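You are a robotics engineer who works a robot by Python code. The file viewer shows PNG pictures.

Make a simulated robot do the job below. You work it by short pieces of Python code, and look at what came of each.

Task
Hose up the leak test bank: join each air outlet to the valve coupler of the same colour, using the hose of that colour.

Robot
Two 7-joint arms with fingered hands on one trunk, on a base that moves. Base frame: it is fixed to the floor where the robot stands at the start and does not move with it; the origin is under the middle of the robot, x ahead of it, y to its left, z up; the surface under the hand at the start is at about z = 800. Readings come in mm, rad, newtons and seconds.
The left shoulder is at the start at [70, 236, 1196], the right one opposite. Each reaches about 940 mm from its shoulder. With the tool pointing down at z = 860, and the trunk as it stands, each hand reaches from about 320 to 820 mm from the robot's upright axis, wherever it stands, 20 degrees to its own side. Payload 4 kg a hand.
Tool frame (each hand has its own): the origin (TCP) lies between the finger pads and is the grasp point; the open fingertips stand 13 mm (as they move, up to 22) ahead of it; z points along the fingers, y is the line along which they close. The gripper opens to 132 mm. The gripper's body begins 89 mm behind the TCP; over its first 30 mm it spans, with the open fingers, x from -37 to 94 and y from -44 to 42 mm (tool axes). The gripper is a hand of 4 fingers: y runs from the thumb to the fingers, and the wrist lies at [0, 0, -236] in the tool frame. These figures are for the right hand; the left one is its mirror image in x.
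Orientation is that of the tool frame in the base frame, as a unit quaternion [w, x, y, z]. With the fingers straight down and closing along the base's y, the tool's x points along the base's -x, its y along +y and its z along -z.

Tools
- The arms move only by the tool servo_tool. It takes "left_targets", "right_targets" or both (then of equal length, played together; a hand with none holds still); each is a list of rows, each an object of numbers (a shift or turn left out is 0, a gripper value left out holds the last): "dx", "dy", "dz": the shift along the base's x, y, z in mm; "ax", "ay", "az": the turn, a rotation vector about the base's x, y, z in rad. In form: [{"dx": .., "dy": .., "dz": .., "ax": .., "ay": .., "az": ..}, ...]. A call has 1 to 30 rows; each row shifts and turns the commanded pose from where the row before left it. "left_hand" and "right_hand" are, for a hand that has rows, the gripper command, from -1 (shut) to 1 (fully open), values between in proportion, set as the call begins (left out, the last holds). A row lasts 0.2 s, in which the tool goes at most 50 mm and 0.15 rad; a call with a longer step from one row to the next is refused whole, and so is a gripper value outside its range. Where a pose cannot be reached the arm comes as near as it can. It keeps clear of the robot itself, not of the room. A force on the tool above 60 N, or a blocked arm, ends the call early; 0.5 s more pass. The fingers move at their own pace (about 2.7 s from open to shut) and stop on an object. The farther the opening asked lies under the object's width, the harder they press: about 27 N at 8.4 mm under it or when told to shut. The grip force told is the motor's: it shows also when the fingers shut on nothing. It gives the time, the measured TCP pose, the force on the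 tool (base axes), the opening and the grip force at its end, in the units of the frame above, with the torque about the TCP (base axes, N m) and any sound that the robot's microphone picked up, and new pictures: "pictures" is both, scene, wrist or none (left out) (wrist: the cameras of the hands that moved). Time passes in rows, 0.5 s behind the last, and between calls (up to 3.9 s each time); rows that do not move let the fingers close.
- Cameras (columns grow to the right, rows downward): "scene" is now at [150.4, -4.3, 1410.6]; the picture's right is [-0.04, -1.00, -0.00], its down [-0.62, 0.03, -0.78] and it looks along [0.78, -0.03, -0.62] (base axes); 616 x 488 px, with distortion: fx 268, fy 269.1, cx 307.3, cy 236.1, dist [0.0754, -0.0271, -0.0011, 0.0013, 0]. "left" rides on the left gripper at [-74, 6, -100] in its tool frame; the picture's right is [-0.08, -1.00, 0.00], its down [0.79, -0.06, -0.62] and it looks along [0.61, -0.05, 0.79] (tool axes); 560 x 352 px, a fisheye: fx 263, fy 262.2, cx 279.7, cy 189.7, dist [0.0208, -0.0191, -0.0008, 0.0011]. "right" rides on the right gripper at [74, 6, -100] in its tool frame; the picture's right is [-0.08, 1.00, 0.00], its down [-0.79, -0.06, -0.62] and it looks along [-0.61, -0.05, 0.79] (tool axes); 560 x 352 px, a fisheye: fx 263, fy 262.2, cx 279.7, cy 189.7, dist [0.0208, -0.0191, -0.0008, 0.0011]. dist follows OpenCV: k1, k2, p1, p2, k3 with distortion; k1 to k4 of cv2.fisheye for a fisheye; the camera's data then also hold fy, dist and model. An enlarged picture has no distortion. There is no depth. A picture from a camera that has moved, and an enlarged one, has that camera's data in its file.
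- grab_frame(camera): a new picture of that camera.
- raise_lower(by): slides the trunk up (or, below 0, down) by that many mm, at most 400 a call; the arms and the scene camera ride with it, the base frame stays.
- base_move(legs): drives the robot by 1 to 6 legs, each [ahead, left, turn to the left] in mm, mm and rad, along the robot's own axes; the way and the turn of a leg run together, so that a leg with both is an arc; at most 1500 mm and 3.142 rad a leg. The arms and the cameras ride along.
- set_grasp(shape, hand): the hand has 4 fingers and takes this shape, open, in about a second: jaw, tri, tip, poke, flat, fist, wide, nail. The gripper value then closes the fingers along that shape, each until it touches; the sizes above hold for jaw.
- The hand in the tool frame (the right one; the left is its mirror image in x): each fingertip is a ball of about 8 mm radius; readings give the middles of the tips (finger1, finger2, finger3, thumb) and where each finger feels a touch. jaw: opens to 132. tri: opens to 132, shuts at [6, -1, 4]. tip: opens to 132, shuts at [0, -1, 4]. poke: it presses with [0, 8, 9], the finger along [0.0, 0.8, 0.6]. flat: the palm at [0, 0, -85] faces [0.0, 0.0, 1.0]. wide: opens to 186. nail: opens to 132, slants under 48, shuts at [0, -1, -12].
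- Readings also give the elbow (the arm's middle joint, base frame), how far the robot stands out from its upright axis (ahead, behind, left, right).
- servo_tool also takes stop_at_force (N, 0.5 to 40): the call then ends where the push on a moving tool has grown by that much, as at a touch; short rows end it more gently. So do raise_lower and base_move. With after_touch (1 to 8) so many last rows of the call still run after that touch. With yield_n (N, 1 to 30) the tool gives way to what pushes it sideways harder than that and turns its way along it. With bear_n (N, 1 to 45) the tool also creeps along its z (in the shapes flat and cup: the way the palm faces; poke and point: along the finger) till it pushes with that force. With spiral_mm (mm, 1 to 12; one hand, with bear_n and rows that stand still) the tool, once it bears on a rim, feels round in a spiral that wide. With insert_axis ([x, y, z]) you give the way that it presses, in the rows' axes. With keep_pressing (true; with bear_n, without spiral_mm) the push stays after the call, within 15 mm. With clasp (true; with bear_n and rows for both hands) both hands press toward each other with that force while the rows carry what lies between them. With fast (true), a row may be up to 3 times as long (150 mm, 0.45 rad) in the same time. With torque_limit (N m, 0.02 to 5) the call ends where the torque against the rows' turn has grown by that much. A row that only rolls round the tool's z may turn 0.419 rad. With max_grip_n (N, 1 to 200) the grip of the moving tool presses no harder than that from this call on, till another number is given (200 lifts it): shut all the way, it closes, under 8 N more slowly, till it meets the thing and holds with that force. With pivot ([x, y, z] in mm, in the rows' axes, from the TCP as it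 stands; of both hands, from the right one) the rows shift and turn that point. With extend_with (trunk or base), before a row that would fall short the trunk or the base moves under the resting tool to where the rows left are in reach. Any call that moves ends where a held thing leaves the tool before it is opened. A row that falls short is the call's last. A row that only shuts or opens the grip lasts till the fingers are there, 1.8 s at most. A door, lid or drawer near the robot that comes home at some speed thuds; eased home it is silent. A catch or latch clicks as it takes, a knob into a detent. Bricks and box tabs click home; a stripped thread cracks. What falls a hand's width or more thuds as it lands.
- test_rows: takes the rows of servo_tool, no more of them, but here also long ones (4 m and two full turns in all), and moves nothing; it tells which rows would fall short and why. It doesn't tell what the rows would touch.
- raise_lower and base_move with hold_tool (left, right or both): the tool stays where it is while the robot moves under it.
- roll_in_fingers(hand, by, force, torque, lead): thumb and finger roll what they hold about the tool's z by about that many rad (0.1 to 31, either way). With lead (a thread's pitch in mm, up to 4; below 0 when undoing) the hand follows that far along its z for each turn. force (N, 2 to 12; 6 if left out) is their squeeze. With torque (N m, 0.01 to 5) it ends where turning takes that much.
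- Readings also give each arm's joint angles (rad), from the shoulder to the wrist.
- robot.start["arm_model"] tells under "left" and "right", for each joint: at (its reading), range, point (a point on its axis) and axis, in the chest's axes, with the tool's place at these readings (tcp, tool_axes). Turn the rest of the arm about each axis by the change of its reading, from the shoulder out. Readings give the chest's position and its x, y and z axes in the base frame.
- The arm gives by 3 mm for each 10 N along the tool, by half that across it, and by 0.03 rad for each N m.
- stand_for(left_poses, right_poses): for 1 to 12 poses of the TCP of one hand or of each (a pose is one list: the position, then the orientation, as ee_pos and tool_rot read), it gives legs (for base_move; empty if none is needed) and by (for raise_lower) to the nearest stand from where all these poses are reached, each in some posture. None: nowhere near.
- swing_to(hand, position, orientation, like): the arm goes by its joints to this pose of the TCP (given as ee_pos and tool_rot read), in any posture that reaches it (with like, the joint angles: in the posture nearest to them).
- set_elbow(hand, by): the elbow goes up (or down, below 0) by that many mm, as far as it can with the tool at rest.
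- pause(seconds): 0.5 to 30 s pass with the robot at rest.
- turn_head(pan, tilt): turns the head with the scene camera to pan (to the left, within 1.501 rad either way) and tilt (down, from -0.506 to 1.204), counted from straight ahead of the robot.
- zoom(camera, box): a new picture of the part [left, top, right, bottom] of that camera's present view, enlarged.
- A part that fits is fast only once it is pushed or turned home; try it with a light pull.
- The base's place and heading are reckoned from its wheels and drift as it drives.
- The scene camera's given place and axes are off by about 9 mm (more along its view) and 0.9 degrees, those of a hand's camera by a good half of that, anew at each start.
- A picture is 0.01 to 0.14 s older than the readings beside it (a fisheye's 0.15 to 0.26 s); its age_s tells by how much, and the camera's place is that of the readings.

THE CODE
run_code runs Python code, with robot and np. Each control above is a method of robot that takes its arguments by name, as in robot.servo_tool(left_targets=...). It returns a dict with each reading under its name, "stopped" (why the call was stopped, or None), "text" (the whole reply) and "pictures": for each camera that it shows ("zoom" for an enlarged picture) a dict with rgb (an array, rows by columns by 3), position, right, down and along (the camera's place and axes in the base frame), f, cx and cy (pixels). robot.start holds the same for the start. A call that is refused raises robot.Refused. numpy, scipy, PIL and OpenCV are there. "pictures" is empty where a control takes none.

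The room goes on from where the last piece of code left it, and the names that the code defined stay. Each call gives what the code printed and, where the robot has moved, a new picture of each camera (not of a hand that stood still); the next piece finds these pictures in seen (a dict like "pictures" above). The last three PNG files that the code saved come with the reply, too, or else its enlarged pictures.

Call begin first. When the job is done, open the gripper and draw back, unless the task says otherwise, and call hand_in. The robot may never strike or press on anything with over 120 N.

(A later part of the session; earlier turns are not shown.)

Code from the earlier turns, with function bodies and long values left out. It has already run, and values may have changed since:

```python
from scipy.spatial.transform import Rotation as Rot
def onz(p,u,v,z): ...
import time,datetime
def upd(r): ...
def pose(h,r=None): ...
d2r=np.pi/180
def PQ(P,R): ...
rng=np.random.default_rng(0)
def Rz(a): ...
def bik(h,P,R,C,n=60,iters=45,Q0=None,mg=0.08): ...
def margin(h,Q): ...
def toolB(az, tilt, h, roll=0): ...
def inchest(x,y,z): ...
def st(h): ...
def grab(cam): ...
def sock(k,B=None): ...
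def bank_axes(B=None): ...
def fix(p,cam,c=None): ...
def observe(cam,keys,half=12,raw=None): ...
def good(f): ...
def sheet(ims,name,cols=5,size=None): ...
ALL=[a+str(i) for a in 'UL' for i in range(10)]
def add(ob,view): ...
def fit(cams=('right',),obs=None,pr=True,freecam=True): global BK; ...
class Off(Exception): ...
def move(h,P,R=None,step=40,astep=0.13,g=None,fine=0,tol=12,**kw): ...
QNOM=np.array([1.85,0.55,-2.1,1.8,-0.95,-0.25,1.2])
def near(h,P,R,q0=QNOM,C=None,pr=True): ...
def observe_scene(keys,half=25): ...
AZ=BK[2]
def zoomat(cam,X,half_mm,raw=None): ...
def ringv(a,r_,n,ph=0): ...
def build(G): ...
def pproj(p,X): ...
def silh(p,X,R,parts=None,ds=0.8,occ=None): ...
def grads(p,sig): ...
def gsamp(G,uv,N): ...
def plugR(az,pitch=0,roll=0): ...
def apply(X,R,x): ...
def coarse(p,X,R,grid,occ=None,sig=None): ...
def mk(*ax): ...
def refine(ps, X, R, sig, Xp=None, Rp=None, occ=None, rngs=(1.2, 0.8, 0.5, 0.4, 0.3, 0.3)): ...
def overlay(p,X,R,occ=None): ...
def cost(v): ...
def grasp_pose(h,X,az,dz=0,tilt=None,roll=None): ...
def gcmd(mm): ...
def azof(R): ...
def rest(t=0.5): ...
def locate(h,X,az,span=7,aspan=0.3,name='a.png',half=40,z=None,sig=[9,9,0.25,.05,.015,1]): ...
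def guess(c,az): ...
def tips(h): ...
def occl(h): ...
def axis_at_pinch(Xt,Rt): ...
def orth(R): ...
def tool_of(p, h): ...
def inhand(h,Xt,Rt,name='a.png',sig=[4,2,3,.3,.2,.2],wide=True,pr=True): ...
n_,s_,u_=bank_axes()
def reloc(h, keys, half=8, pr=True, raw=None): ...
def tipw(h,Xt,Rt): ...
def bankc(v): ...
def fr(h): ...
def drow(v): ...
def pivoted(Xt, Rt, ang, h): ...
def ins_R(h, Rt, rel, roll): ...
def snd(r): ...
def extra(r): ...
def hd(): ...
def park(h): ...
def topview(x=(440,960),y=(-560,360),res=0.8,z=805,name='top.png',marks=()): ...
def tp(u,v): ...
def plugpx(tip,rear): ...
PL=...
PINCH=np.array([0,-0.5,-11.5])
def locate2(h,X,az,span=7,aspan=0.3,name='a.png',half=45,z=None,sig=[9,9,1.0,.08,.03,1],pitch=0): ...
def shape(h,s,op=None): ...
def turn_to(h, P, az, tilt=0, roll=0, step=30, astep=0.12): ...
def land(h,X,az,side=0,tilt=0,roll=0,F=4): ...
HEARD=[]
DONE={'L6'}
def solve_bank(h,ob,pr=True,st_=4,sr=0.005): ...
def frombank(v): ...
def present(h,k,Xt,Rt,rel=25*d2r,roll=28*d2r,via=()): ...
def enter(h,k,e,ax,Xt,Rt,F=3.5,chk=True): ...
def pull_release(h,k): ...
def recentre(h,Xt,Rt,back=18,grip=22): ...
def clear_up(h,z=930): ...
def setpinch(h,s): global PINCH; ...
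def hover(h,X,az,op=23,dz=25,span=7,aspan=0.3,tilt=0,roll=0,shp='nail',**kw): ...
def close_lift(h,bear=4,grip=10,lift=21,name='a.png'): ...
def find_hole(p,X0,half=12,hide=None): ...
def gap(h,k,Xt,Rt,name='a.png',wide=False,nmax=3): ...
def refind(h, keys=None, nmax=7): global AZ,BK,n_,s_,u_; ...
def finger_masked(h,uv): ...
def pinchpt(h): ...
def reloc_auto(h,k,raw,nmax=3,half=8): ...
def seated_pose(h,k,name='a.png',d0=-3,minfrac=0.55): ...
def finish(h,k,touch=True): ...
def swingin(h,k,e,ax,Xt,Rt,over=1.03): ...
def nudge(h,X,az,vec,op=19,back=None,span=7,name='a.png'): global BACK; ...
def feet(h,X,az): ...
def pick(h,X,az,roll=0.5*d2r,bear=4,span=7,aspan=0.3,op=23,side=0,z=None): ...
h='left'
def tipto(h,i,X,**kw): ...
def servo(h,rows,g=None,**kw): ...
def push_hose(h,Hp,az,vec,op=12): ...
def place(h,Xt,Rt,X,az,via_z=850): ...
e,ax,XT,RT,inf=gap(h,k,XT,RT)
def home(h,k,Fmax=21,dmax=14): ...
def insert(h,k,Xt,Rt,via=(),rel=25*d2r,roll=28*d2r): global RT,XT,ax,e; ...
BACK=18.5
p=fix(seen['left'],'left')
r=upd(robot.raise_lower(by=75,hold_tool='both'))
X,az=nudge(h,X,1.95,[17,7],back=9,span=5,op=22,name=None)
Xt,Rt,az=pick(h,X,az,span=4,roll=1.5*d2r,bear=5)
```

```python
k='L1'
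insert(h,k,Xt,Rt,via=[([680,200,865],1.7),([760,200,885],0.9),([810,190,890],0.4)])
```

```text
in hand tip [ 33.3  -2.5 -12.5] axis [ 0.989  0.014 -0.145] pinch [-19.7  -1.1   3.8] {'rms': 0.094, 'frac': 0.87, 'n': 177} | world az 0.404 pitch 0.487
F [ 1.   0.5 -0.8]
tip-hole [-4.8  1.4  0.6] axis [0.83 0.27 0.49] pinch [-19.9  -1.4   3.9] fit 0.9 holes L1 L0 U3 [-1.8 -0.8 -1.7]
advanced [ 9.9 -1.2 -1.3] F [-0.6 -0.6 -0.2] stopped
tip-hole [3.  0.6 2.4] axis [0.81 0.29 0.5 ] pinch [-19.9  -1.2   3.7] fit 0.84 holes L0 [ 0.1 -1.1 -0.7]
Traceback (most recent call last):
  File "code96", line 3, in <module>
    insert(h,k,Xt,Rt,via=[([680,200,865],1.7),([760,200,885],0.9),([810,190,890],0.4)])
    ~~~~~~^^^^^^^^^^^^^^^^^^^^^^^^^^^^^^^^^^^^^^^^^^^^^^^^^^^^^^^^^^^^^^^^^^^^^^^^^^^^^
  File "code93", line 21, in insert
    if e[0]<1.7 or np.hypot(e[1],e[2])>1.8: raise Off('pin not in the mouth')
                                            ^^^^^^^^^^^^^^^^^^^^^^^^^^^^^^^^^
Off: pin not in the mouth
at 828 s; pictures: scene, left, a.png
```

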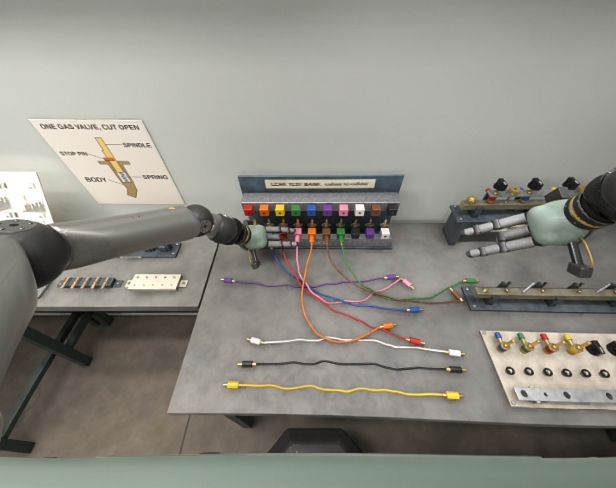

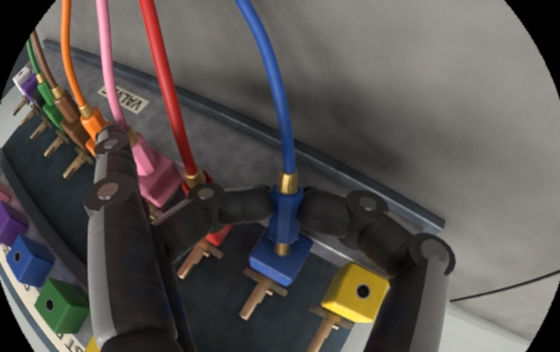

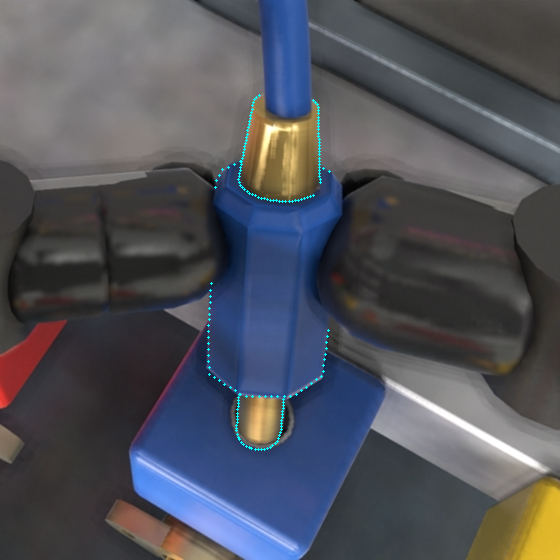

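```python
def swingin(h,k,e,ax,Xt,Rt,over=1.03,R1=None):
    L=(Xt+Rt[:,0]*13.3-PINCH)@Rt[:,0]; pin=e-ax*L; d=np.array([0,-pin[1],-pin[2]])*over; ang=np.arccos(ax[0])
    P0,R0=pose(h); P0=P0.copy(); w=np.zeros(3) if R1 is None else Rot.from_matrix(R1@R0.T).as_rotvec()
    def rows(v): 
        q=drow(frombank(v)); q.update(ax=w[0]/8,ay=w[1]/8,az=w[2]/8); return [q]*4+[{}]*2
    pv=lambda:[float(v) for v in pose(h)[1]@PINCH]
    if ang>0.06:
        r=servo(h,rows(d/8+[-0.1,0,0]),pivot=pv()); a=fr(h)
        if r['stopped'] or np.abs(fr(h)).max()>14: raise Off('swing')
        r=servo(h,rows(d/8+[0.45,0,0]),pivot=pv()); print('swung',bankc(pose(h)[0]-P0).round(1),a,fr(h),r[h+'_opening'])
        if r['stopped']: raise Off('swing')
def insert(h,k,Xt,Rt,via=(),rel0=19*d2r,rel=24.5*d2r,roll=28*d2r,far=True):
    global e,ax,XT,RT
    if far: e,ax,XT,RT,inf=present(h,k,Xt,Rt,rel=rel0,roll=roll,via=via)
    else:
        n=bank_axes()[0]; Ri,df=ins_R(h,Rt,rel0,roll); tt=Xt+Rt[:,0]*13.3
        move(h,pose(h)[0]-n*12,step=6); move(h,sock(k)-n*14-Ri@tt,Ri,step=6); move(h,sock(k)-n*6-Ri@tt,Ri,step=4,fine=1); rest()
        e,ax,XT,RT,inf=gap(h,k,Xt,Rt)
    if np.hypot(e[1],e[2])>6 or inf['frac']<0.6: raise Off('large offset')
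    e,ax,XT,RT,inf=enter(h,k,e,ax,XT,RT)
    if e[0]<1.7 or np.hypot(e[1],e[2])>1.8: raise Off('pin not in the mouth')
    swingin(h,k,np.array([e[0],0.5*e[1],0.5*e[2]]),ax,XT,RT,R1=ins_R(h,RT,rel,roll)[0] if rel!=rel0 else None)
    return finish(h,k)
insert(h,k,XT,RT,far=False,rel0=18*d2r)
```

```text
tip-hole [-6.2 -1.6 -0.5] axis [0.89 0.2  0.4 ] pinch [-19.6  -1.3   3.3] fit 0.94 holes L1 L0 U3 [-0.5 -1.3 -0.6]
tip-hole [-6.1  0.9  1.8] axis [0.89 0.21 0.41] pinch [-19.7  -1.3   3.3] fit 0.92 holes L1 L0 U3 [-0.6 -0.8 -0.4]
advanced [ 9.3 -0.8 -1. ] F [-2.5 -0.4  0.3] stopped
tip-hole [2.2 0.1 1.6] axis [0.86 0.23 0.45] pinch [-19.5  -1.1   3.4] fit 0.89 holes L0 [-0.3  0.8 -0.2]
swung [ 5.5  6.8 15. ] [-3.3 -1.5 -1.5] [-3.1 -1.3 -1.2] 8.4
shoulder-face [-5.3 -0.5 -0.2] axis [ 1.    0.   -0.03] fit 0.96 pinch [-18.8   1.2   2.4]
['heard: snap']
push 0.0:4 0.1:5 0.3:8 0.7:10 1.2:12 1.6:12 2.0:14 5.3:11* 5.7:13 6.5:14 open 7.1 SNAP
pull -0.1:-4.6 -0.3:-3.7 -0.4:-3.0 -1.0:1.4 -1.3:3.4
at 861 s; pictures: scene, left, b.png, a.png
```

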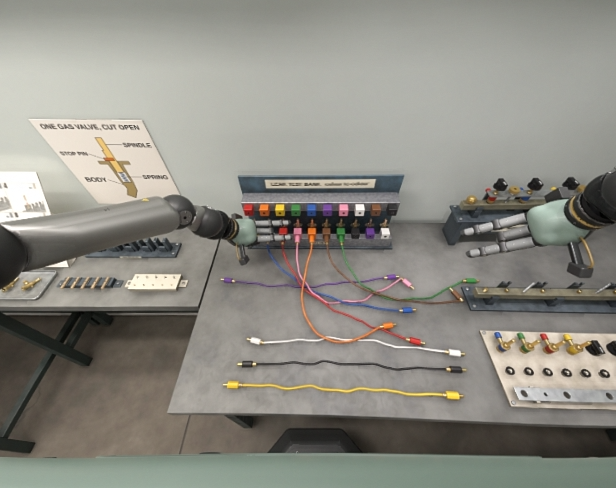

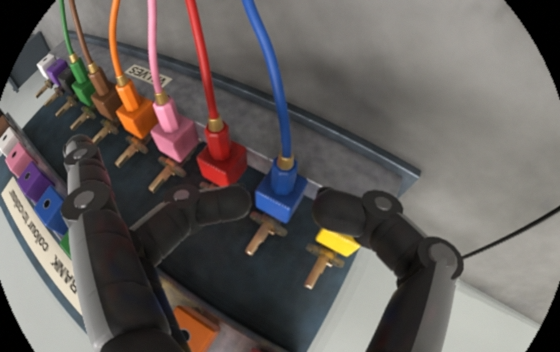

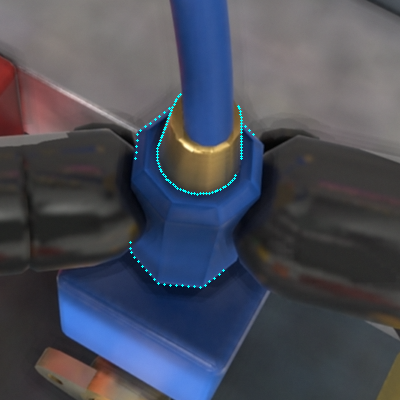

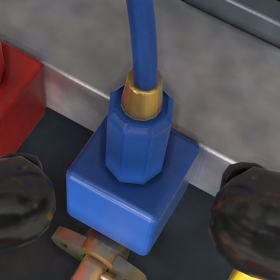

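```python
clear_up(h); park('left')
im=topview(x=(450,960),y=(-490,340),res=0.8)
```

```text
at 867 s; pictures: scene, left, top.png
```

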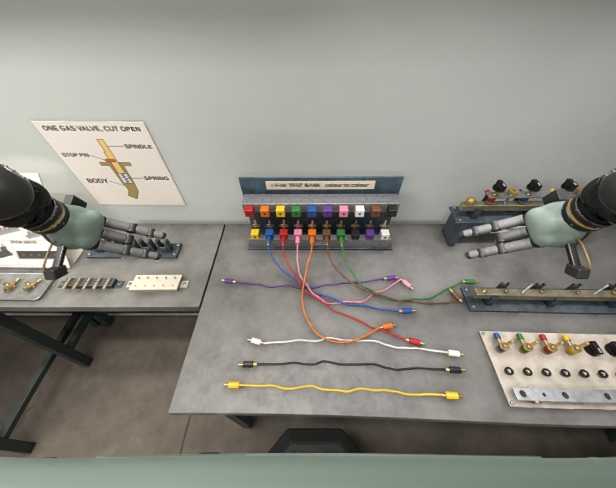

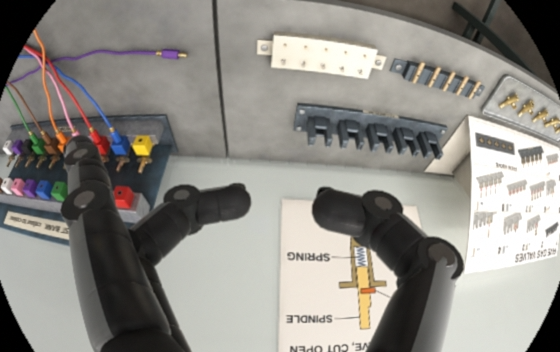

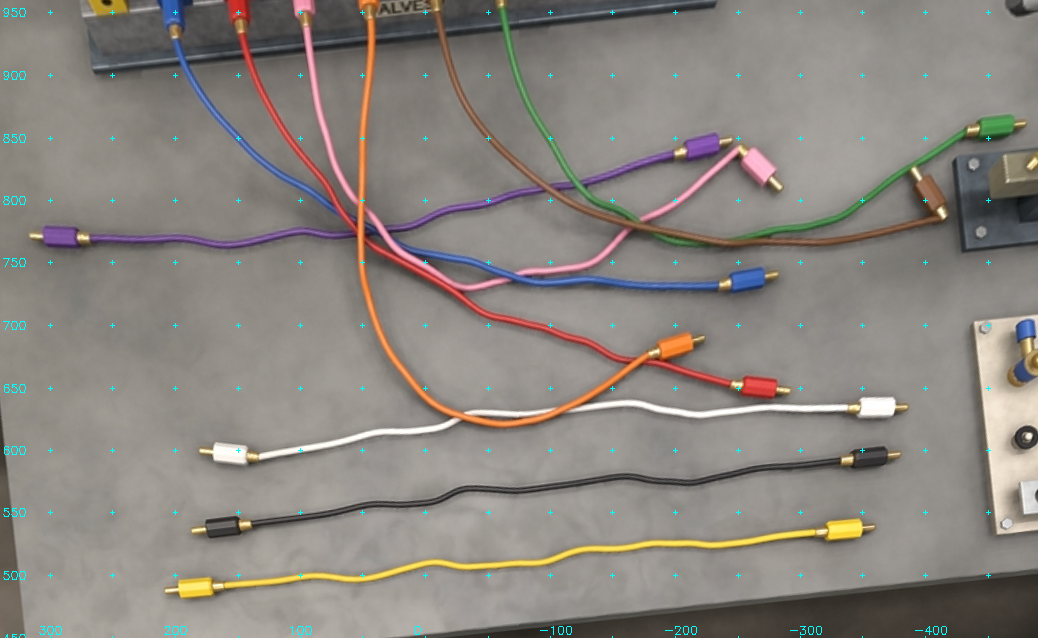

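```python
X,az=plugpx((165,591),(226,586)); print(X,az)
near('left',*grasp_pose('left',X,az,0,0,0),QNOM+np.array([-.4,.2,0,0,0,0,1.5]))
def shove(h,X,az,vec,span=7,name=None):
    # cage the ferrule and push the plug ahead
    global BACK
    X,az,inf=hover(h,X,az,op=16,shp='tip',span=span,name=name)
    if inf['frac']<0.6: raise Off('plug not seen well')
    b=BACK; BACK=36; land(h,X,az); BACK=b
    servo(h,[{}]*3,g=gcmd(9)); v=np.array([vec[0],vec[1],0.]); nn=int(np.linalg.norm(v)/9)+1
    servo(h,[drow(v/nn)]*nn+[{}]); print('shoved, F',fr(h))
    servo(h,[{}]*2,g=gcmd(22)); a=np.array([np.cos(az),np.sin(az),0]); servo(h,[drow(a*6+[0,0,11])]*2+[{}])
    X,R_,inf=locate2(h,X+v-a*4,az,span=9,aspan=0.6,name='a.png'); return X,az+(azof(R_)-az+np.pi)%(2*np.pi)-np.pi
X,az=shove(h,X,az,[12,72]); print(feet(h,X,az)); st(h)
```

```text
[488.31  194.464 807.4  ] 1.6525807074128926
[ 0.98  0.81 -1.78  2.11 -1.2  -0.67  2.74] [ 448.  448. 1195.] margin 0.26
Traceback (most recent call last):
  File "code62", line 15, in hover
    if np.linalg.norm(pose(h)[0][:2]-P[:2])>40: turn_to(h,P+[0,0,60],az,tilt,roll)
                                                ~~~~~~~^^^^^^^^^^^^^^^^^^^^^^^^^^^
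  File "code53", line 22, in turn_to
    return move(h,P,toolB(az,tilt,h,roll),step=step,astep=astep)
  File "code20", line 7, in move
    r=servo(h,rows[i:i+30],g,**kw)
  File "code86", line 10, in servo
    if x: raise Off(x[0][:200])
          ^^^^^^^^^^^^^^^^^^^^^
Off: left hand out of reach, approached as far as the arm can: row 14 (row 14: joint 5, 7 at its end (1 is at the shoulder); short by 10.0 mm and 0.035 rad)
at 877 s; pictures: scene, left
```

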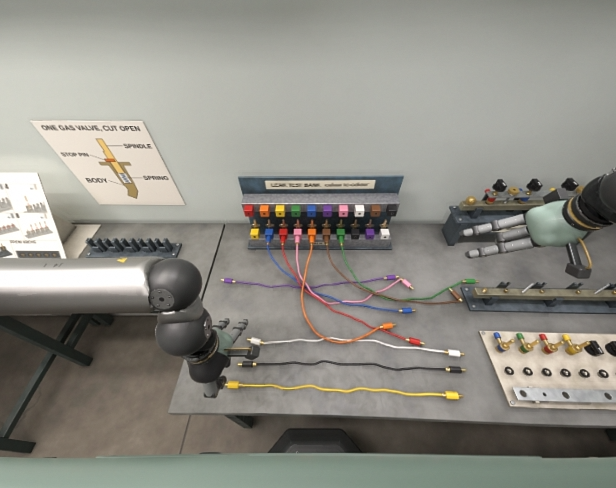

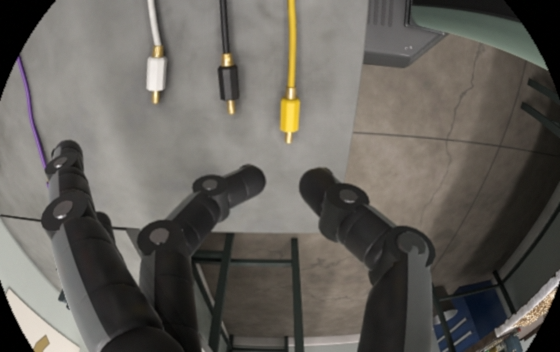

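```python
r=move(h,pose(h)[0]+[5,0,-25],toolB(1.6,0,h))
r=upd(robot.raise_lower(by=60,hold_tool='both')); print(r['stopped'],r['chest position']); st(h)
X,az=shove(h,X,az,[12,72]); print(feet(h,X,az)); st(h)
```

```text
None [232.9, -51.5, 1406.4]
left [503.7, 183.3, 876.0] F [-0.1, 0.8, -0.5] T [0.03, 0.02, 0.03] open 15.3 grip 0.1 q [1.115, 0.812, -1.876, 2.157, -1.187, -0.607, 2.747] el [465.2, 452.0, 1282.6]
plug [489.1 194.  807.4] az 1.656 pitch 0.026 {'rms': 0.051, 'frac': 1.0, 'n': 225} moved [ 0.8 -0.5 -0. ]
landed: tips z [826.5 809.5 826.4 812. ] [None, None, None, [-0.4, -19.5, 14.9]]
STOPPED: stopped in row 2 (left hand): the held thing left the tool; the commanded pose is now the measured one
shoved, F [ 1.1 -0.9  1. ]
plug [502.  249.2 808.5] az 2.350 pitch -0.001 {'rms': 0.086, 'frac': 0.02, 'n': 6} moved [  0.6 -12.8   1.1]
[array([605., 293.]), array([573., 326.])]
left [490.2, 169.3, 836.8] F [0.2, 0.6, -0.1] T [-0.01, -0.02, -0.02] open 21.9 grip 0.1 q [1.0, 0.771, -1.871, 2.07, -1.105, -0.684, 2.723] el [457.4, 441.0, 1254.1]
at 889 s; pictures: scene, left, a.png
```

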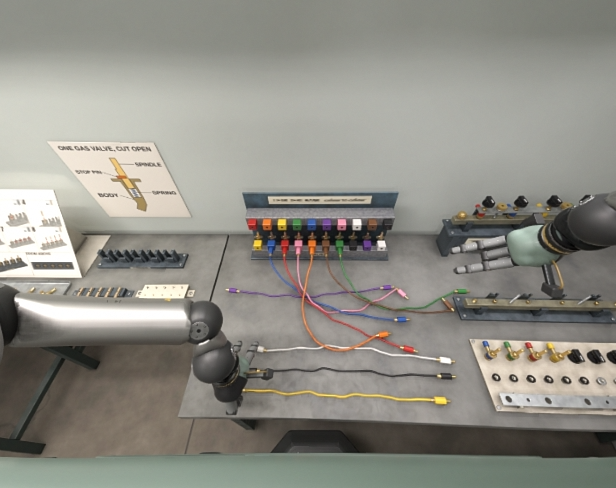

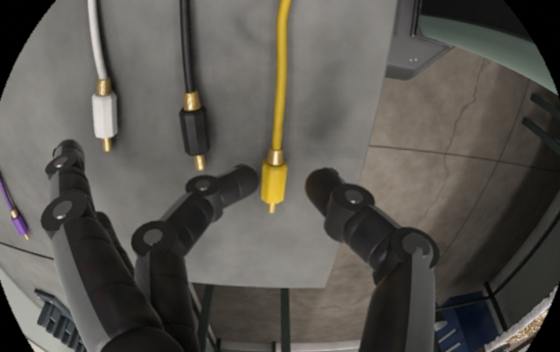

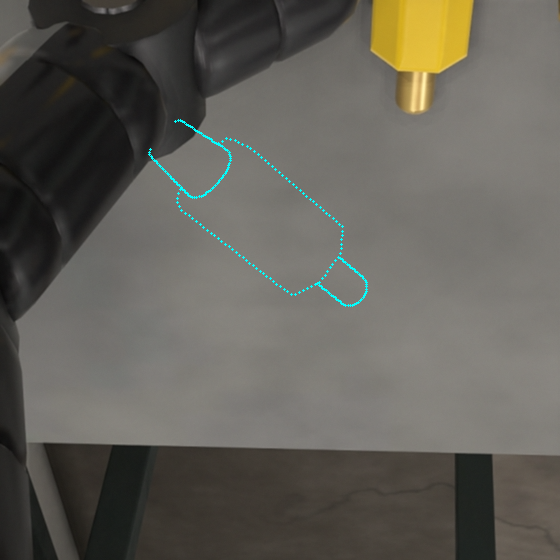

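```python
def slide(h,v):
    T=pose(h)[0]+np.array([v[0],v[1],0.])
    for i in range(5):
        d=T-pose(h)[0]; d[2]=0
        if np.linalg.norm(d)<3: break
        nn=int(np.linalg.norm(d)/9)+1; r=servo(h,[drow(d/nn)]*nn+[{}])
        if r['stopped'] and 'left the tool' not in r['stopped']: raise Off(r['stopped'])
def shove(h,X,az,vec,span=7,name=None):
    global BACK
    X,az,inf=hover(h,X,az,op=10,shp='tip',span=span,name=name)
    if inf['frac']<0.6: raise Off('plug not seen well')
    b=BACK; BACK=39; land(h,X,az); BACK=b; a=np.array([np.cos(az),np.sin(az),0]); v=np.array([vec[0],vec[1],0.])
    slide(h,a*6); slide(h,v); print('shoved, F',fr(h))
    servo(h,[{}]*2,g=gcmd(22)); servo(h,[drow(a*6+[0,0,11])]*2+[{}])
    X,R_,inf=locate2(h,X+v,az,span=9,aspan=0.6,name='a.png'); return X,az+(azof(R_)-az+np.pi)%(2*np.pi)-np.pi
def nudge(h,X,az,vec,op=19,back=None,span=7,name='a.png'):
    global BACK
    X,az,inf=hover(h,X,az,op=op,shp='tip',span=span,name=None)
    if inf['frac']<0.6: raise Off('plug not seen well')
    b=BACK
    if back: BACK=back
    land(h,X,az); BACK=b
    servo(h,[{}]*2,g=gcmd(16)); v=np.array([vec[0],vec[1],0.]); slide(h,v)
    servo(h,[{}]*2,g=gcmd(22)); servo(h,[dict(dz=10)]*2+[{}])
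    X,R_,inf=locate2(h,X+v,az,span=9,aspan=0.6,name=name); return X,az+(azof(R_)-az+np.pi)%(2*np.pi)-np.pi
def from_px(h,tip,rear,z=807):
    p=fix(seen[h],h); a=onz(p,*tip,z); b=onz(p,*rear,z); d=(a-b)/np.linalg.norm(a-b); return (a+b)/2+d*10.9,float(np.arctan2(d[1],d[0]))
X,az=from_px(h,(272,213),(278,150)); print(X,az)
X,az=shove(h,X,az,[14,60]); print(feet(h,X,az))
```

```text
[487.788 199.24  807.   ] 1.6446370743706753
plug [489.8 199.  806.3] az 1.647 pitch 0.026 {'rms': 0.056, 'frac': 0.98, 'n': 223} moved [ 2.  -0.2 -1.1]
landed: tips z [824.6 809.5 821.5 810.7] [None, [0.6, 11.7, 15.0], None, [-0.7, -16.6, 16.5]]
shoved, F [-0.2 -0.3  0.3]
plug [506.3 254.1 806.4] az 1.591 pitch 0.029 {'rms': 0.05, 'frac': 0.99, 'n': 225} moved [ 2.5 -5.  -1. ]
[array([611., 215.]), array([610., 261.])]
at 900 s; pictures: scene, left, a.png
```

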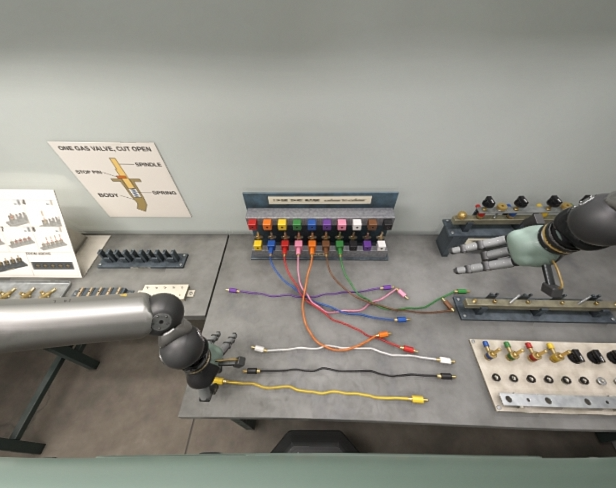

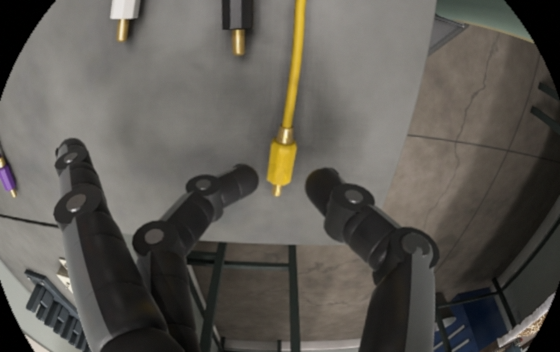

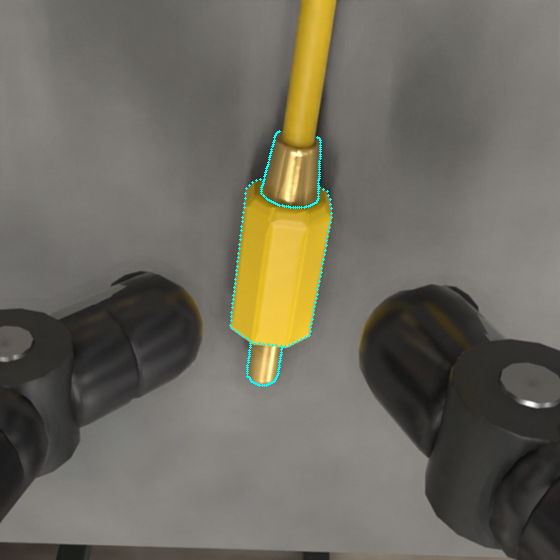

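```python
k='L0'
near('left',sock(k)-n_*15,toolB(AZ,19*d2r,'left',28*d2r))
Xt,Rt,az=pick(h,X,az,span=4)
insert(h,k,Xt,Rt,via=[([540,255,870],1.4),([640,280,930],1.0),([750,270,930],0.6),([800,245,900],0.3)])
```

```text
[ 1.26  0.5  -2.06  0.91 -0.33  0.35  0.74] [ 546.  370. 1295.] margin 0.50
plug [505.8 254.7 807.2] az 1.593 pitch 0.021 {'rms': 0.046, 'frac': 1.0, 'n': 216} moved [-0.5  0.6 -0.2]
landed: tips z [810.3 808.2 809.6 808.3] [None, [-1.6, 16.9, -3.0], None, [-0.3, -20.7, -2.3]]
closed 10.2 5.2 tips z [805.6 808.  805.9 809.1]
lifted 9.5 9.9
in hand tip [ 33.   -2.4 -10.8] axis [ 0.999  0.005 -0.049] pinch [-19.6  -0.5   2.3] {'rms': 0.063, 'frac': 0.99, 'n': 171} | world az 1.589 pitch 0.059
in hand tip [ 33.3  -2.4 -11.1] axis [ 0.997  0.006 -0.075] pinch [-19.9  -0.5   2.9] {'rms': 0.085, 'frac': 0.91, 'n': 170} | world az 0.307 pitch 0.349
F [-1.5 -0.5  0.1]
tip-hole [-6.2  0.8  0.7] axis [0.92 0.18 0.35] pinch [-19.9  -0.7   2.9] fit 0.91 holes L0 U2 [-1.4 -0.4 -0.2]
advanced [11.  -0.9 -0.6] F [-1.   0.3 -1.3] stopped
tip-hole [ 3.6  0.1 -0.8] axis [0.92 0.18 0.34] pinch [-19.6  -0.7   2.6] fit 0.91 holes  [0. 0. 0.]
swung [ 0.5  5.5 12.2] [-1.3 -1.3 -0.9] [-1.1 -0.3 -1.2] 9.4
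shoulder-face [-8.6 -0.8 -1.1] axis [ 1.   -0.01 -0.05] fit 0.91 pinch [-18.2  -0.4   1.7]
['heard: snap']
push 0.1:3 1.5:3 2.4:5 2.9:6 3.5:9 4.1:10 4.3:13 6.8:10 9.5:9* 9.8:13 9.8:14 open 8.4 SNAP
pull -0.1:-5.8 -0.2:-2.6 -0.3:-2.0 -1.2:-1.7 -1.6:2.1 -1.5:4.7
at 957 s; pictures: scene, left, b.png, a.png
```

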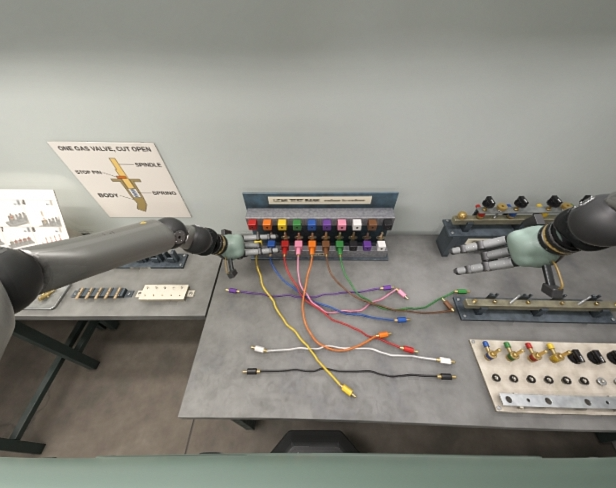

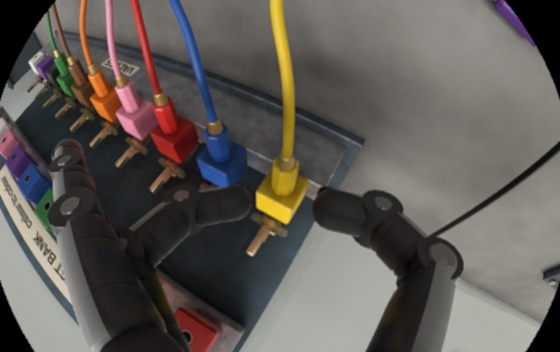

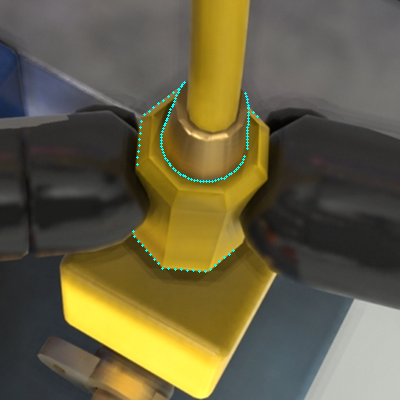

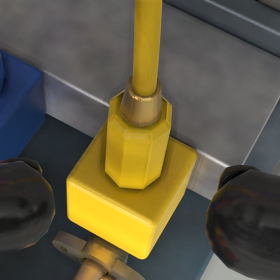

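```python
clear_up(h); park('left')
im=topview(x=(450,960),y=(-490,340),res=0.8)
def Cfor(x,y,hd_,z): return (np.array([x+4*np.cos(hd_),y+4*np.sin(hd_),z]),Rz(hd_))
def mg(h,P,R,C,q7=None):
    q0=QNOM+np.array([-.4,0,0,-.4,0,0,0]); Q0=q0+rng.normal(0,0.4,(40,7)); Q0[:,6]=rng.uniform(-2.5,2.8,40)
    Q,el=bik(h,P,R,C,Q0=Q0,iters=30,mg=0.03)
    m=(Q[:,2]<-1.0)&(Q[:,0]>0.5)
    return margin(h,Q[m]).max() if m.any() else -1
```

```text
at 963 s; pictures: scene, left, top.png
```

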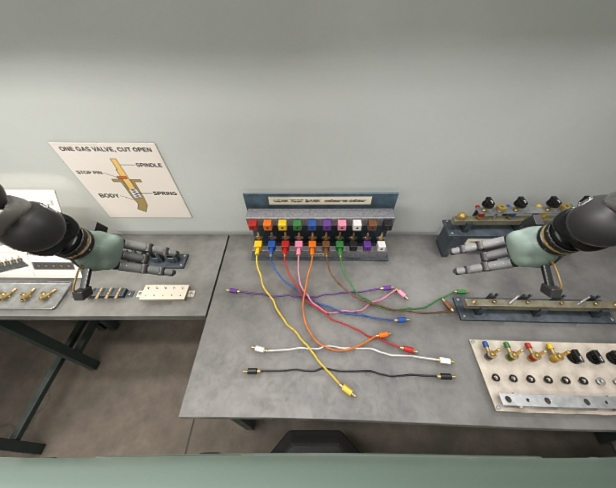

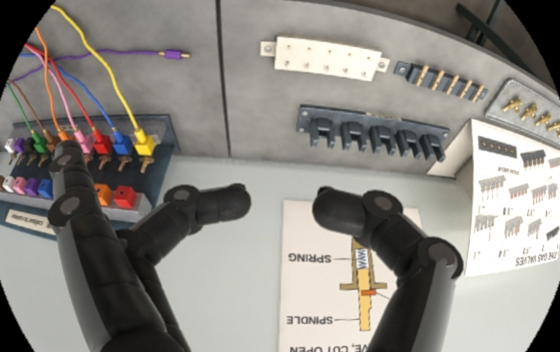

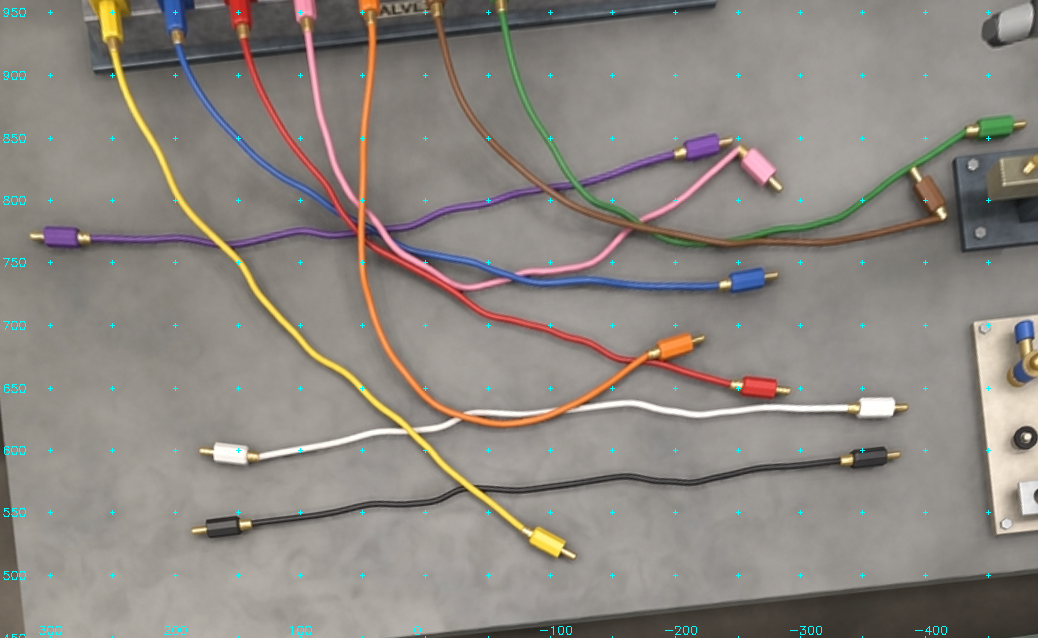

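```python
PL['yellow']=plugpx((575,556),(524,530)); PL['orange']=plugpx((705,339),(648,355)); PL['red']=plugpx((790,391),(731,384))
PL['blue']=plugpx((778,274),(720,286)); PL['green']=plugpx((1026,124),(967,131)); PL['pink']=plugpx((781,190),(737,147)); PL['brown']=plugpx((912,168),(944,218))
PL['purple']=plugpx((732,142),(675,155)); PL['white']=plugpx((907,407),(848,408)); PL['black']=plugpx((901,454),(841,461))
for k_,v in PL.items(): print(k_,v[0].round(0),round(v[1],2))
setpinch('left','nail')
PS=[grasp_pose('left',*PL[c],0,0,0) for c in ('yellow','orange','red')]+[(sock(q)-n_*15-u_*10,toolB(AZ,3*d2r,'left',28*d2r)) for q in ('U2','U0')]
t0=time.time()
for x,y,hh,z in [(229,-51,.13,1400),(229,-51,-.2,1400),(229,-51,-.4,1400),(229,-51,-.4,1330),(229,-51,-.6,1330),(260,-100,-.3,1330),(260,-160,-.1,1330),(280,-200,0.1,1330),(280,-200,0.1,1400),(280,-130,-.3,1400)]:
    print(x,y,hh,z,[round(float(mg('left',P,R,Cfor(x,y,hh,z))),2) for P,R in PS])
print(time.time()-t0)
```

```text
brown [ 815. -397.  807.] 0.57
orange [ 685. -212.  807.] -1.3
pink [ 818. -275.  807.] -2.34
red [ 649. -279.  807.] -1.69
yellow [ 521. -109.  807.] -2.04
blue [ 738. -270.  807.] -1.37
green [ 859. -468.  807.] -1.45
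purple [ 844. -233.  807.] -1.35
white [ 634. -373.  807.] -1.55
black [ 595. -368.  807.] -1.45
229 -51 0.13 1400 [0.3, -1.0, -1.0, 0.62, 0.58]
229 -51 -0.2 1400 [0.43, 0.34, 0.15, 0.67, 0.65]
229 -51 -0.4 1400 [0.45, 0.49, 0.39, 0.7, 0.69]
229 -51 -0.4 1330 [0.39, 0.45, 0.4, 0.6, 0.52]
229 -51 -0.6 1330 [0.34, 0.46, 0.45, 0.65, 0.7]
260 -100 -0.3 1330 [0.36, 0.44, 0.4, 0.59, 0.51]
260 -160 -0.1 1330 [0.36, 0.44, 0.35, 0.56, 0.5]
280 -200 0.1 1330 [0.36, 0.4, 0.27, 0.55, 0.46]
280 -200 0.1 1400 [0.43, 0.41, 0.28, 0.59, 0.49]
280 -130 -0.3 1400 [0.44, 0.47, 0.45, 0.69, 0.64]
2.464078903198242
at 963 s; pictures: none, as the robot has not moved
```

```python
for hh in ('left','right'): move(hh,inchest(470,400 if hh=='left' else -400,1170),toolB(hd(),25*d2r,hh))
r=upd(robot.base_move(legs=[[0,0,-0.5]])); print(r['stopped'],r['robot x, y, heading'],r['chest position'])
h='left'; old=sock('L4')
move(h,[760,110,1060],toolB(AZ,25*d2r,h)); move(h,[790,90,1000],toolB(AZ,25*d2r,h)); rest()
x=refind(h,[q for q in ALL if q not in DONE]); print(sock('L4')-old)
X,az=PL['yellow']; BACK=19
move(h,[650,0,960],toolB(-0.8,5*d2r,h))
X,az,inf=hover(h,X,az,span=10); st(h)
```

```text
None [227.2, -51.3, -0.343] [232.6, -50.2, 1406.8]
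bank moved [ 0.682  2.598  0.002 -1.518] ['U6', 'U3', 'L7', 'U2', 'L9', 'L8'] rms 0.06
[0.631 2.593 0.   ]
plug [ 524.7 -108.3  806.7] az -2.058 pitch 0.019 {'rms': 0.046, 'frac': 1.0, 'n': 223} moved [ 4.   1.  -0.7]
left [525.5, -92.9, 821.1] F [0.2, -0.1, -0.5] T [-0.03, -0.02, 0.01] open 22.9 grip 0.1 q [1.218, 0.246, -2.175, 1.895, -1.002, -0.539, -0.098] el [690.2, 96.4, 1273.0]
at 978 s; pictures: scene, right, left, a.png
```

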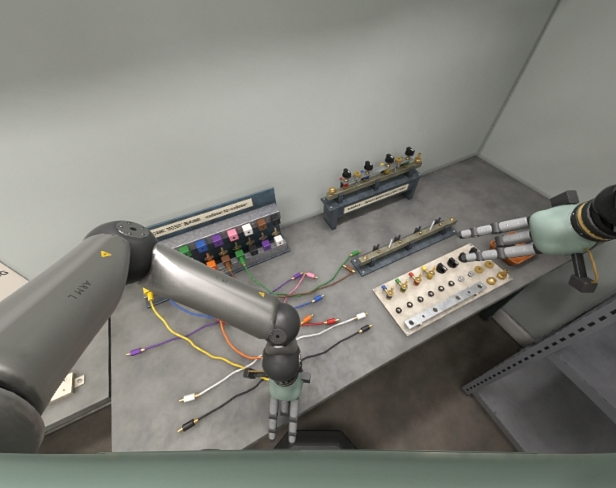

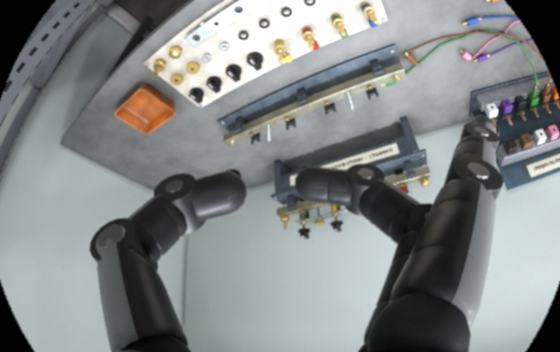

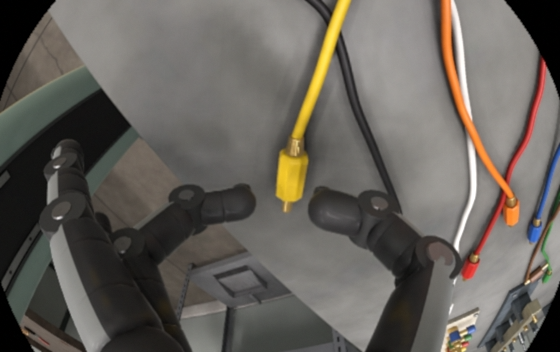

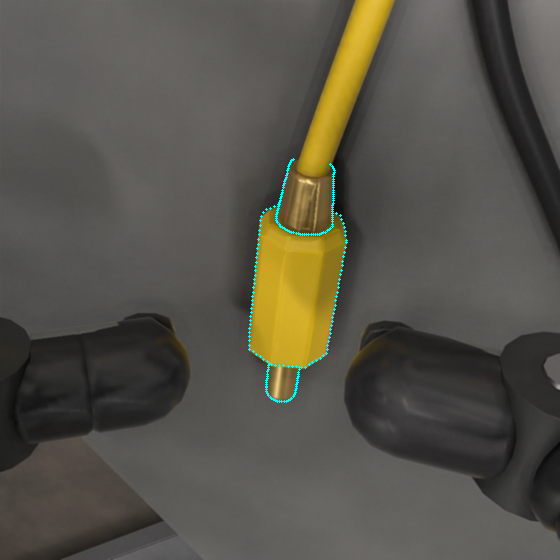

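```python
land(h,X,az,roll=0.5*d2r); Xt,Rt,inf=close_lift(h,name=None,grip=12,lift=18)
k='U2'
for P,a_ in [([570,-90,860],-1.8),([660,-70,920],-1.2),([740,0,975],-0.6),([790,90,985],-0.1)]:
    turn_to(h,P,a_,step=20); print(fr(h),end=' ')
e,ax,XT,RT,inf=present(h,k,Xt,Rt,rel=0,roll=28*d2r); st(h)
```

```text
landed: tips z [809.9 808.1 811.2 810.4] [None, None, None, [-0.2, -20.7, -2.7]]
closed 11.2 5.5 tips z [805.8 807.1 801.  809. ]
lifted 8.1 12.0
in hand tip [ 35.6  -0.3 -10. ] axis [ 0.997  0.073 -0.011] pinch [-22.3  -0.7   1.9] {'rms': 0.063, 'frac': 0.99, 'n': 153} | world az -2.124 pitch 0.010
[ 0.1 -0.6  0.5] [-0.2 -0.4 -0.7] [-0.1 -1.6 -0.6] [0.1 0.5 0.5] in hand tip [ 35.7  -0.8 -11.4] axis [ 0.997  0.058 -0.054] pinch [-22.3  -0.8   2.1] {'rms': 0.08, 'frac': 0.92, 'n': 157} | world az 0.143 pitch 0.040
F [-0.2 -0.3 -0.2]
tip-hole [-6.2  0.5  0.4] axis [1.   0.03 0.04] pinch [-22.   -0.8   1.6] fit 0.93 holes U2 U1 [-3.6  1.3 -1.6]
left [881.5, 129.3, 961.7] F [-0.2, -0.3, -0.2] T [0.01, 0.07, -0.01] open 8.8 grip 12.0 q [1.333, 1.171, -1.77, 1.45, -0.813, 0.316, 0.84] el [628.4, 382.9, 1363.9]
at 999 s; pictures: scene, left, a.png
```

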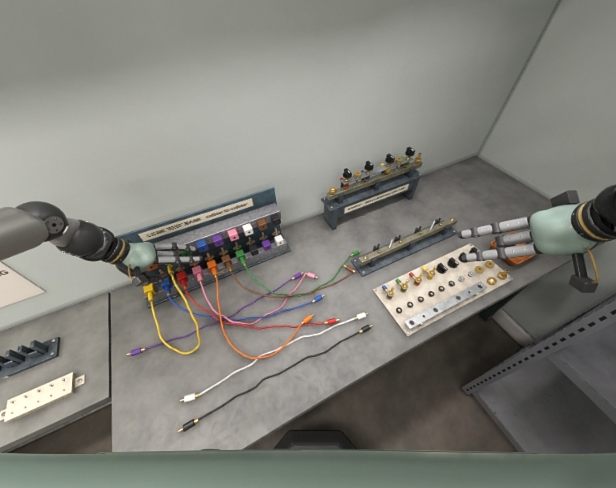

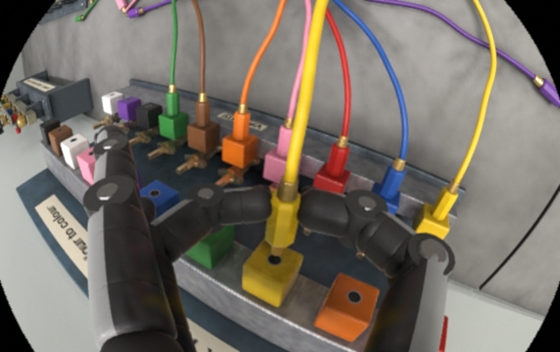

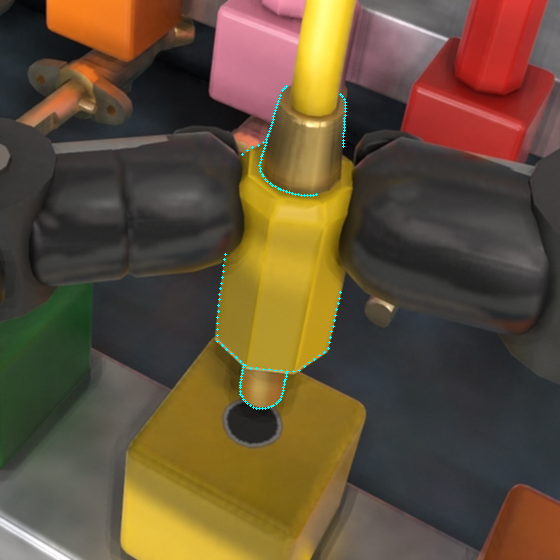

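```python
e,ax,XT,RT,inf=enter(h,k,e,ax,XT,RT)
if e[0]>4: finish(h,k)
```

```text
advanced [11.2 -0.3 -1.6] F [-1.3 -1.   0.1] stopped
tip-hole [ 5.4  0.  -0. ] axis [1.   0.03 0.06] pinch [-21.8  -0.7   1.5] fit 0.87 holes U1 U4 U7 [-2.2  0.9 -2.2]
shoulder-face [-7.5 -0.7 -1.7] axis [ 1.    0.01 -0.02] fit 0.71 pinch [-21.4   0.    1.6]
['heard: snap']
push 0.4:3 2.5:3 3.0:5 4.9:9 5.4:10 5.1:10 6.3:12 6.8:13 6.8:14 10.2:12* 10.3:14 open 7.3 SNAP
pull -0.5:-4.1 -0.6:-3.6 -0.5:-1.6 -0.7:1.2 -0.9:3.1
at 1025 s; pictures: scene, left, b.png, a.png
```

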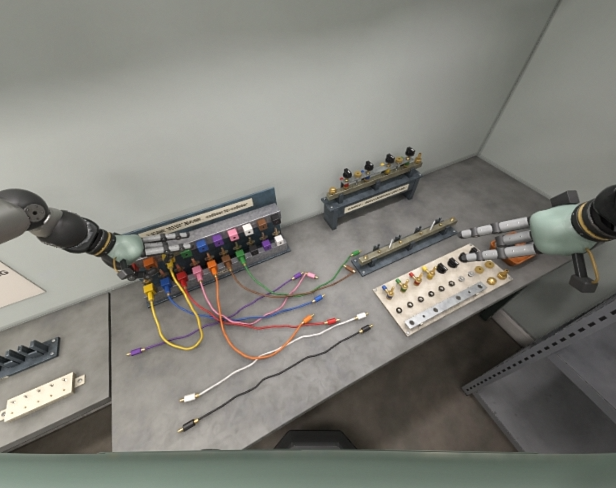

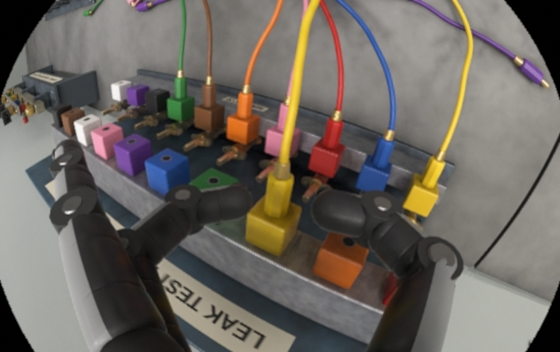

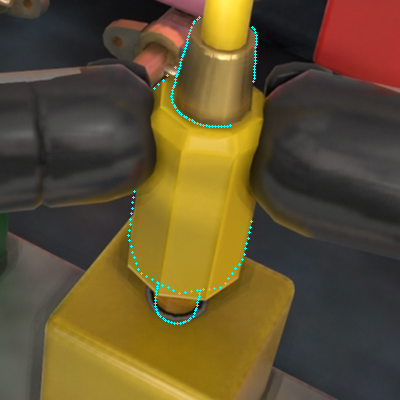

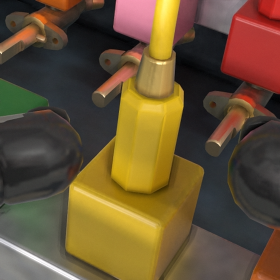

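```python
def leave(h):
    P,R=pose(h); n,s,u=bank_axes()
    move(h,P+u*45-n*25,R,step=15); move(h,pose(h)[0]-n*110+u*15,toolB(AZ,5*d2r,h),step=25)
leave(h)
move(h,[700,-120,1000],toolB(-0.7,0,h))
X,az=PL['orange']; X=X+[3,2,0]
X,az,inf=hover(h,X,az,span=10,z=809,half=60); st(h); print(feet(h,X,az))
```

```text
plug [ 690.5 -208.8  807.3] az -1.258 pitch -0.023 {'rms': 0.042, 'frac': 1.0, 'n': 217} moved [ 2.1  0.9 -1.7]
left [685.9, -193.1, 822.9] F [1.0, 0.3, 0.3] T [-0.01, 0.0, -0.01] open 23.3 grip 0.1 q [1.335, 0.073, -2.161, 1.332, -0.93, -0.103, 0.34] el [689.2, 34.5, 1306.4]
[array([ 578., -201.]), array([ 593., -245.])]
at 1034 s; pictures: scene, left, a.png
```

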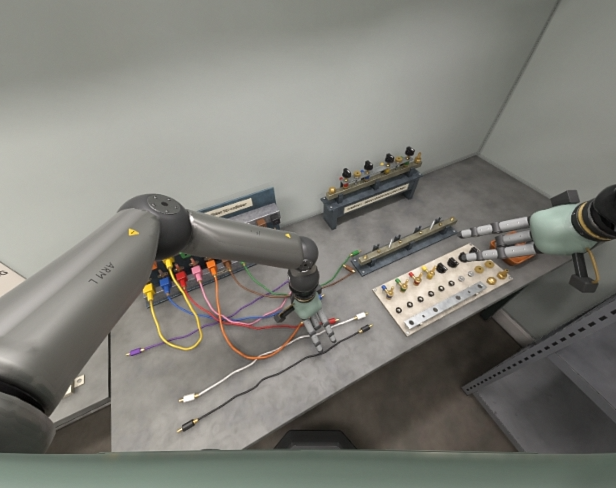

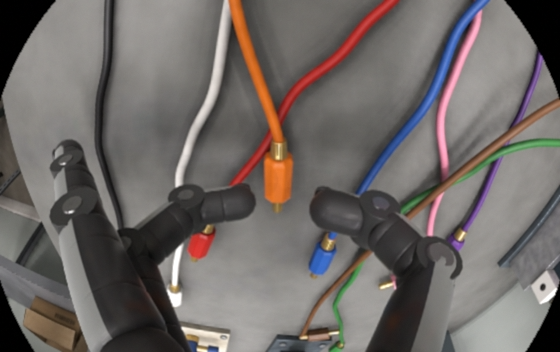

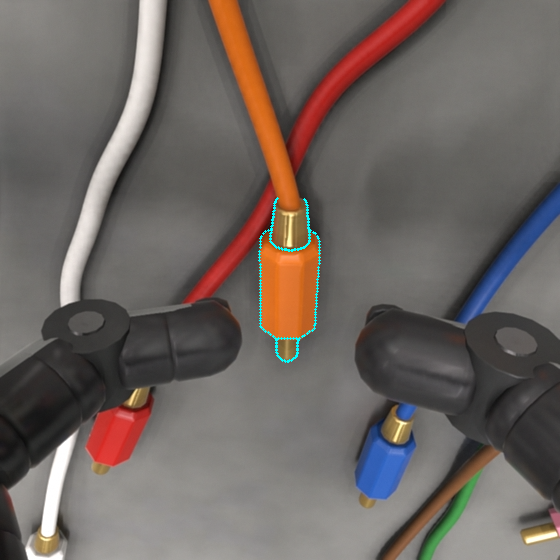

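```python
a=np.array([np.cos(az),np.sin(az),0])
servo(h,[{}]*3,g=gcmd(19))
BACK=-8; land(h,X,az,roll=1*d2r); BACK=18
slide(h,-a*31); slide(h,a*5); print(fr(h),tips(h)[:,2].round(1))
X2,R2,inf=locate2(h,X,az,span=5,half=50)
```

```text
landed: tips z [810.8 808.4 810.7 809.7] None
[-0.6  0.5  1.7] [811.1 809.3 810.9 809.1]
plug [ 689.9 -204.3  807.5] az -0.947 pitch 0.010 {'rms': 0.041, 'frac': 0.99, 'n': 220} moved [-0.5  4.5  0.1]
at 1042 s; pictures: scene, left, a.png
```

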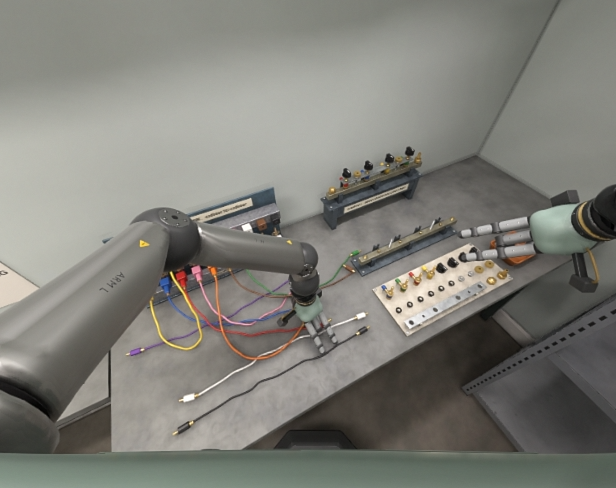

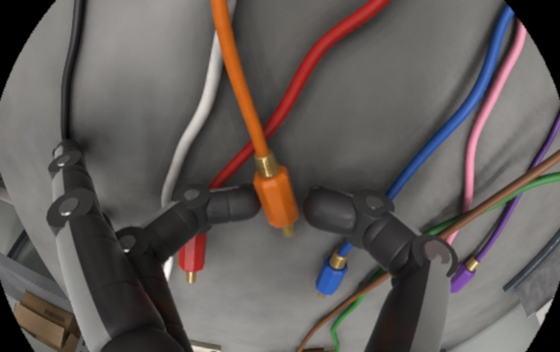

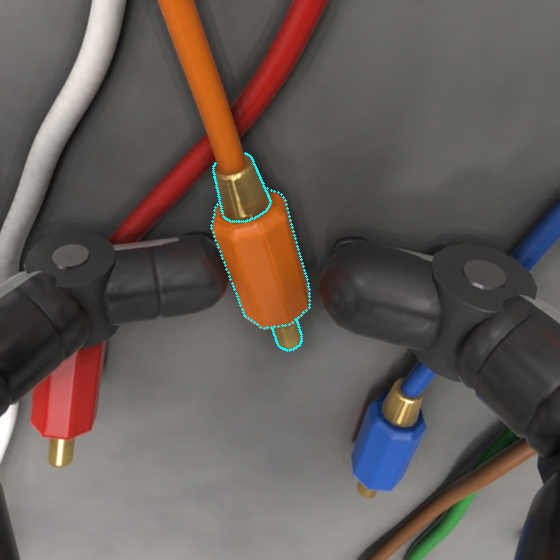

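```python
slide(h,-a*4.5+pose(h)[1][:,1]*2)
Xt,Rt,inf=close_lift(h,name='a.png',grip=12)
```

```text
closed 11.3 5.0 tips z [805.8 809.  805.8 809.3]
lifted 9.1 11.9
in hand tip [ 26.1  -6.  -10.9] axis [ 0.986 -0.159 -0.052] pinch [-13.    0.4   2. ] {'rms': 0.062, 'frac': 0.97, 'n': 183} | world az -1.100 pitch 0.053
at 1047 s; pictures: scene, left, a.png
```

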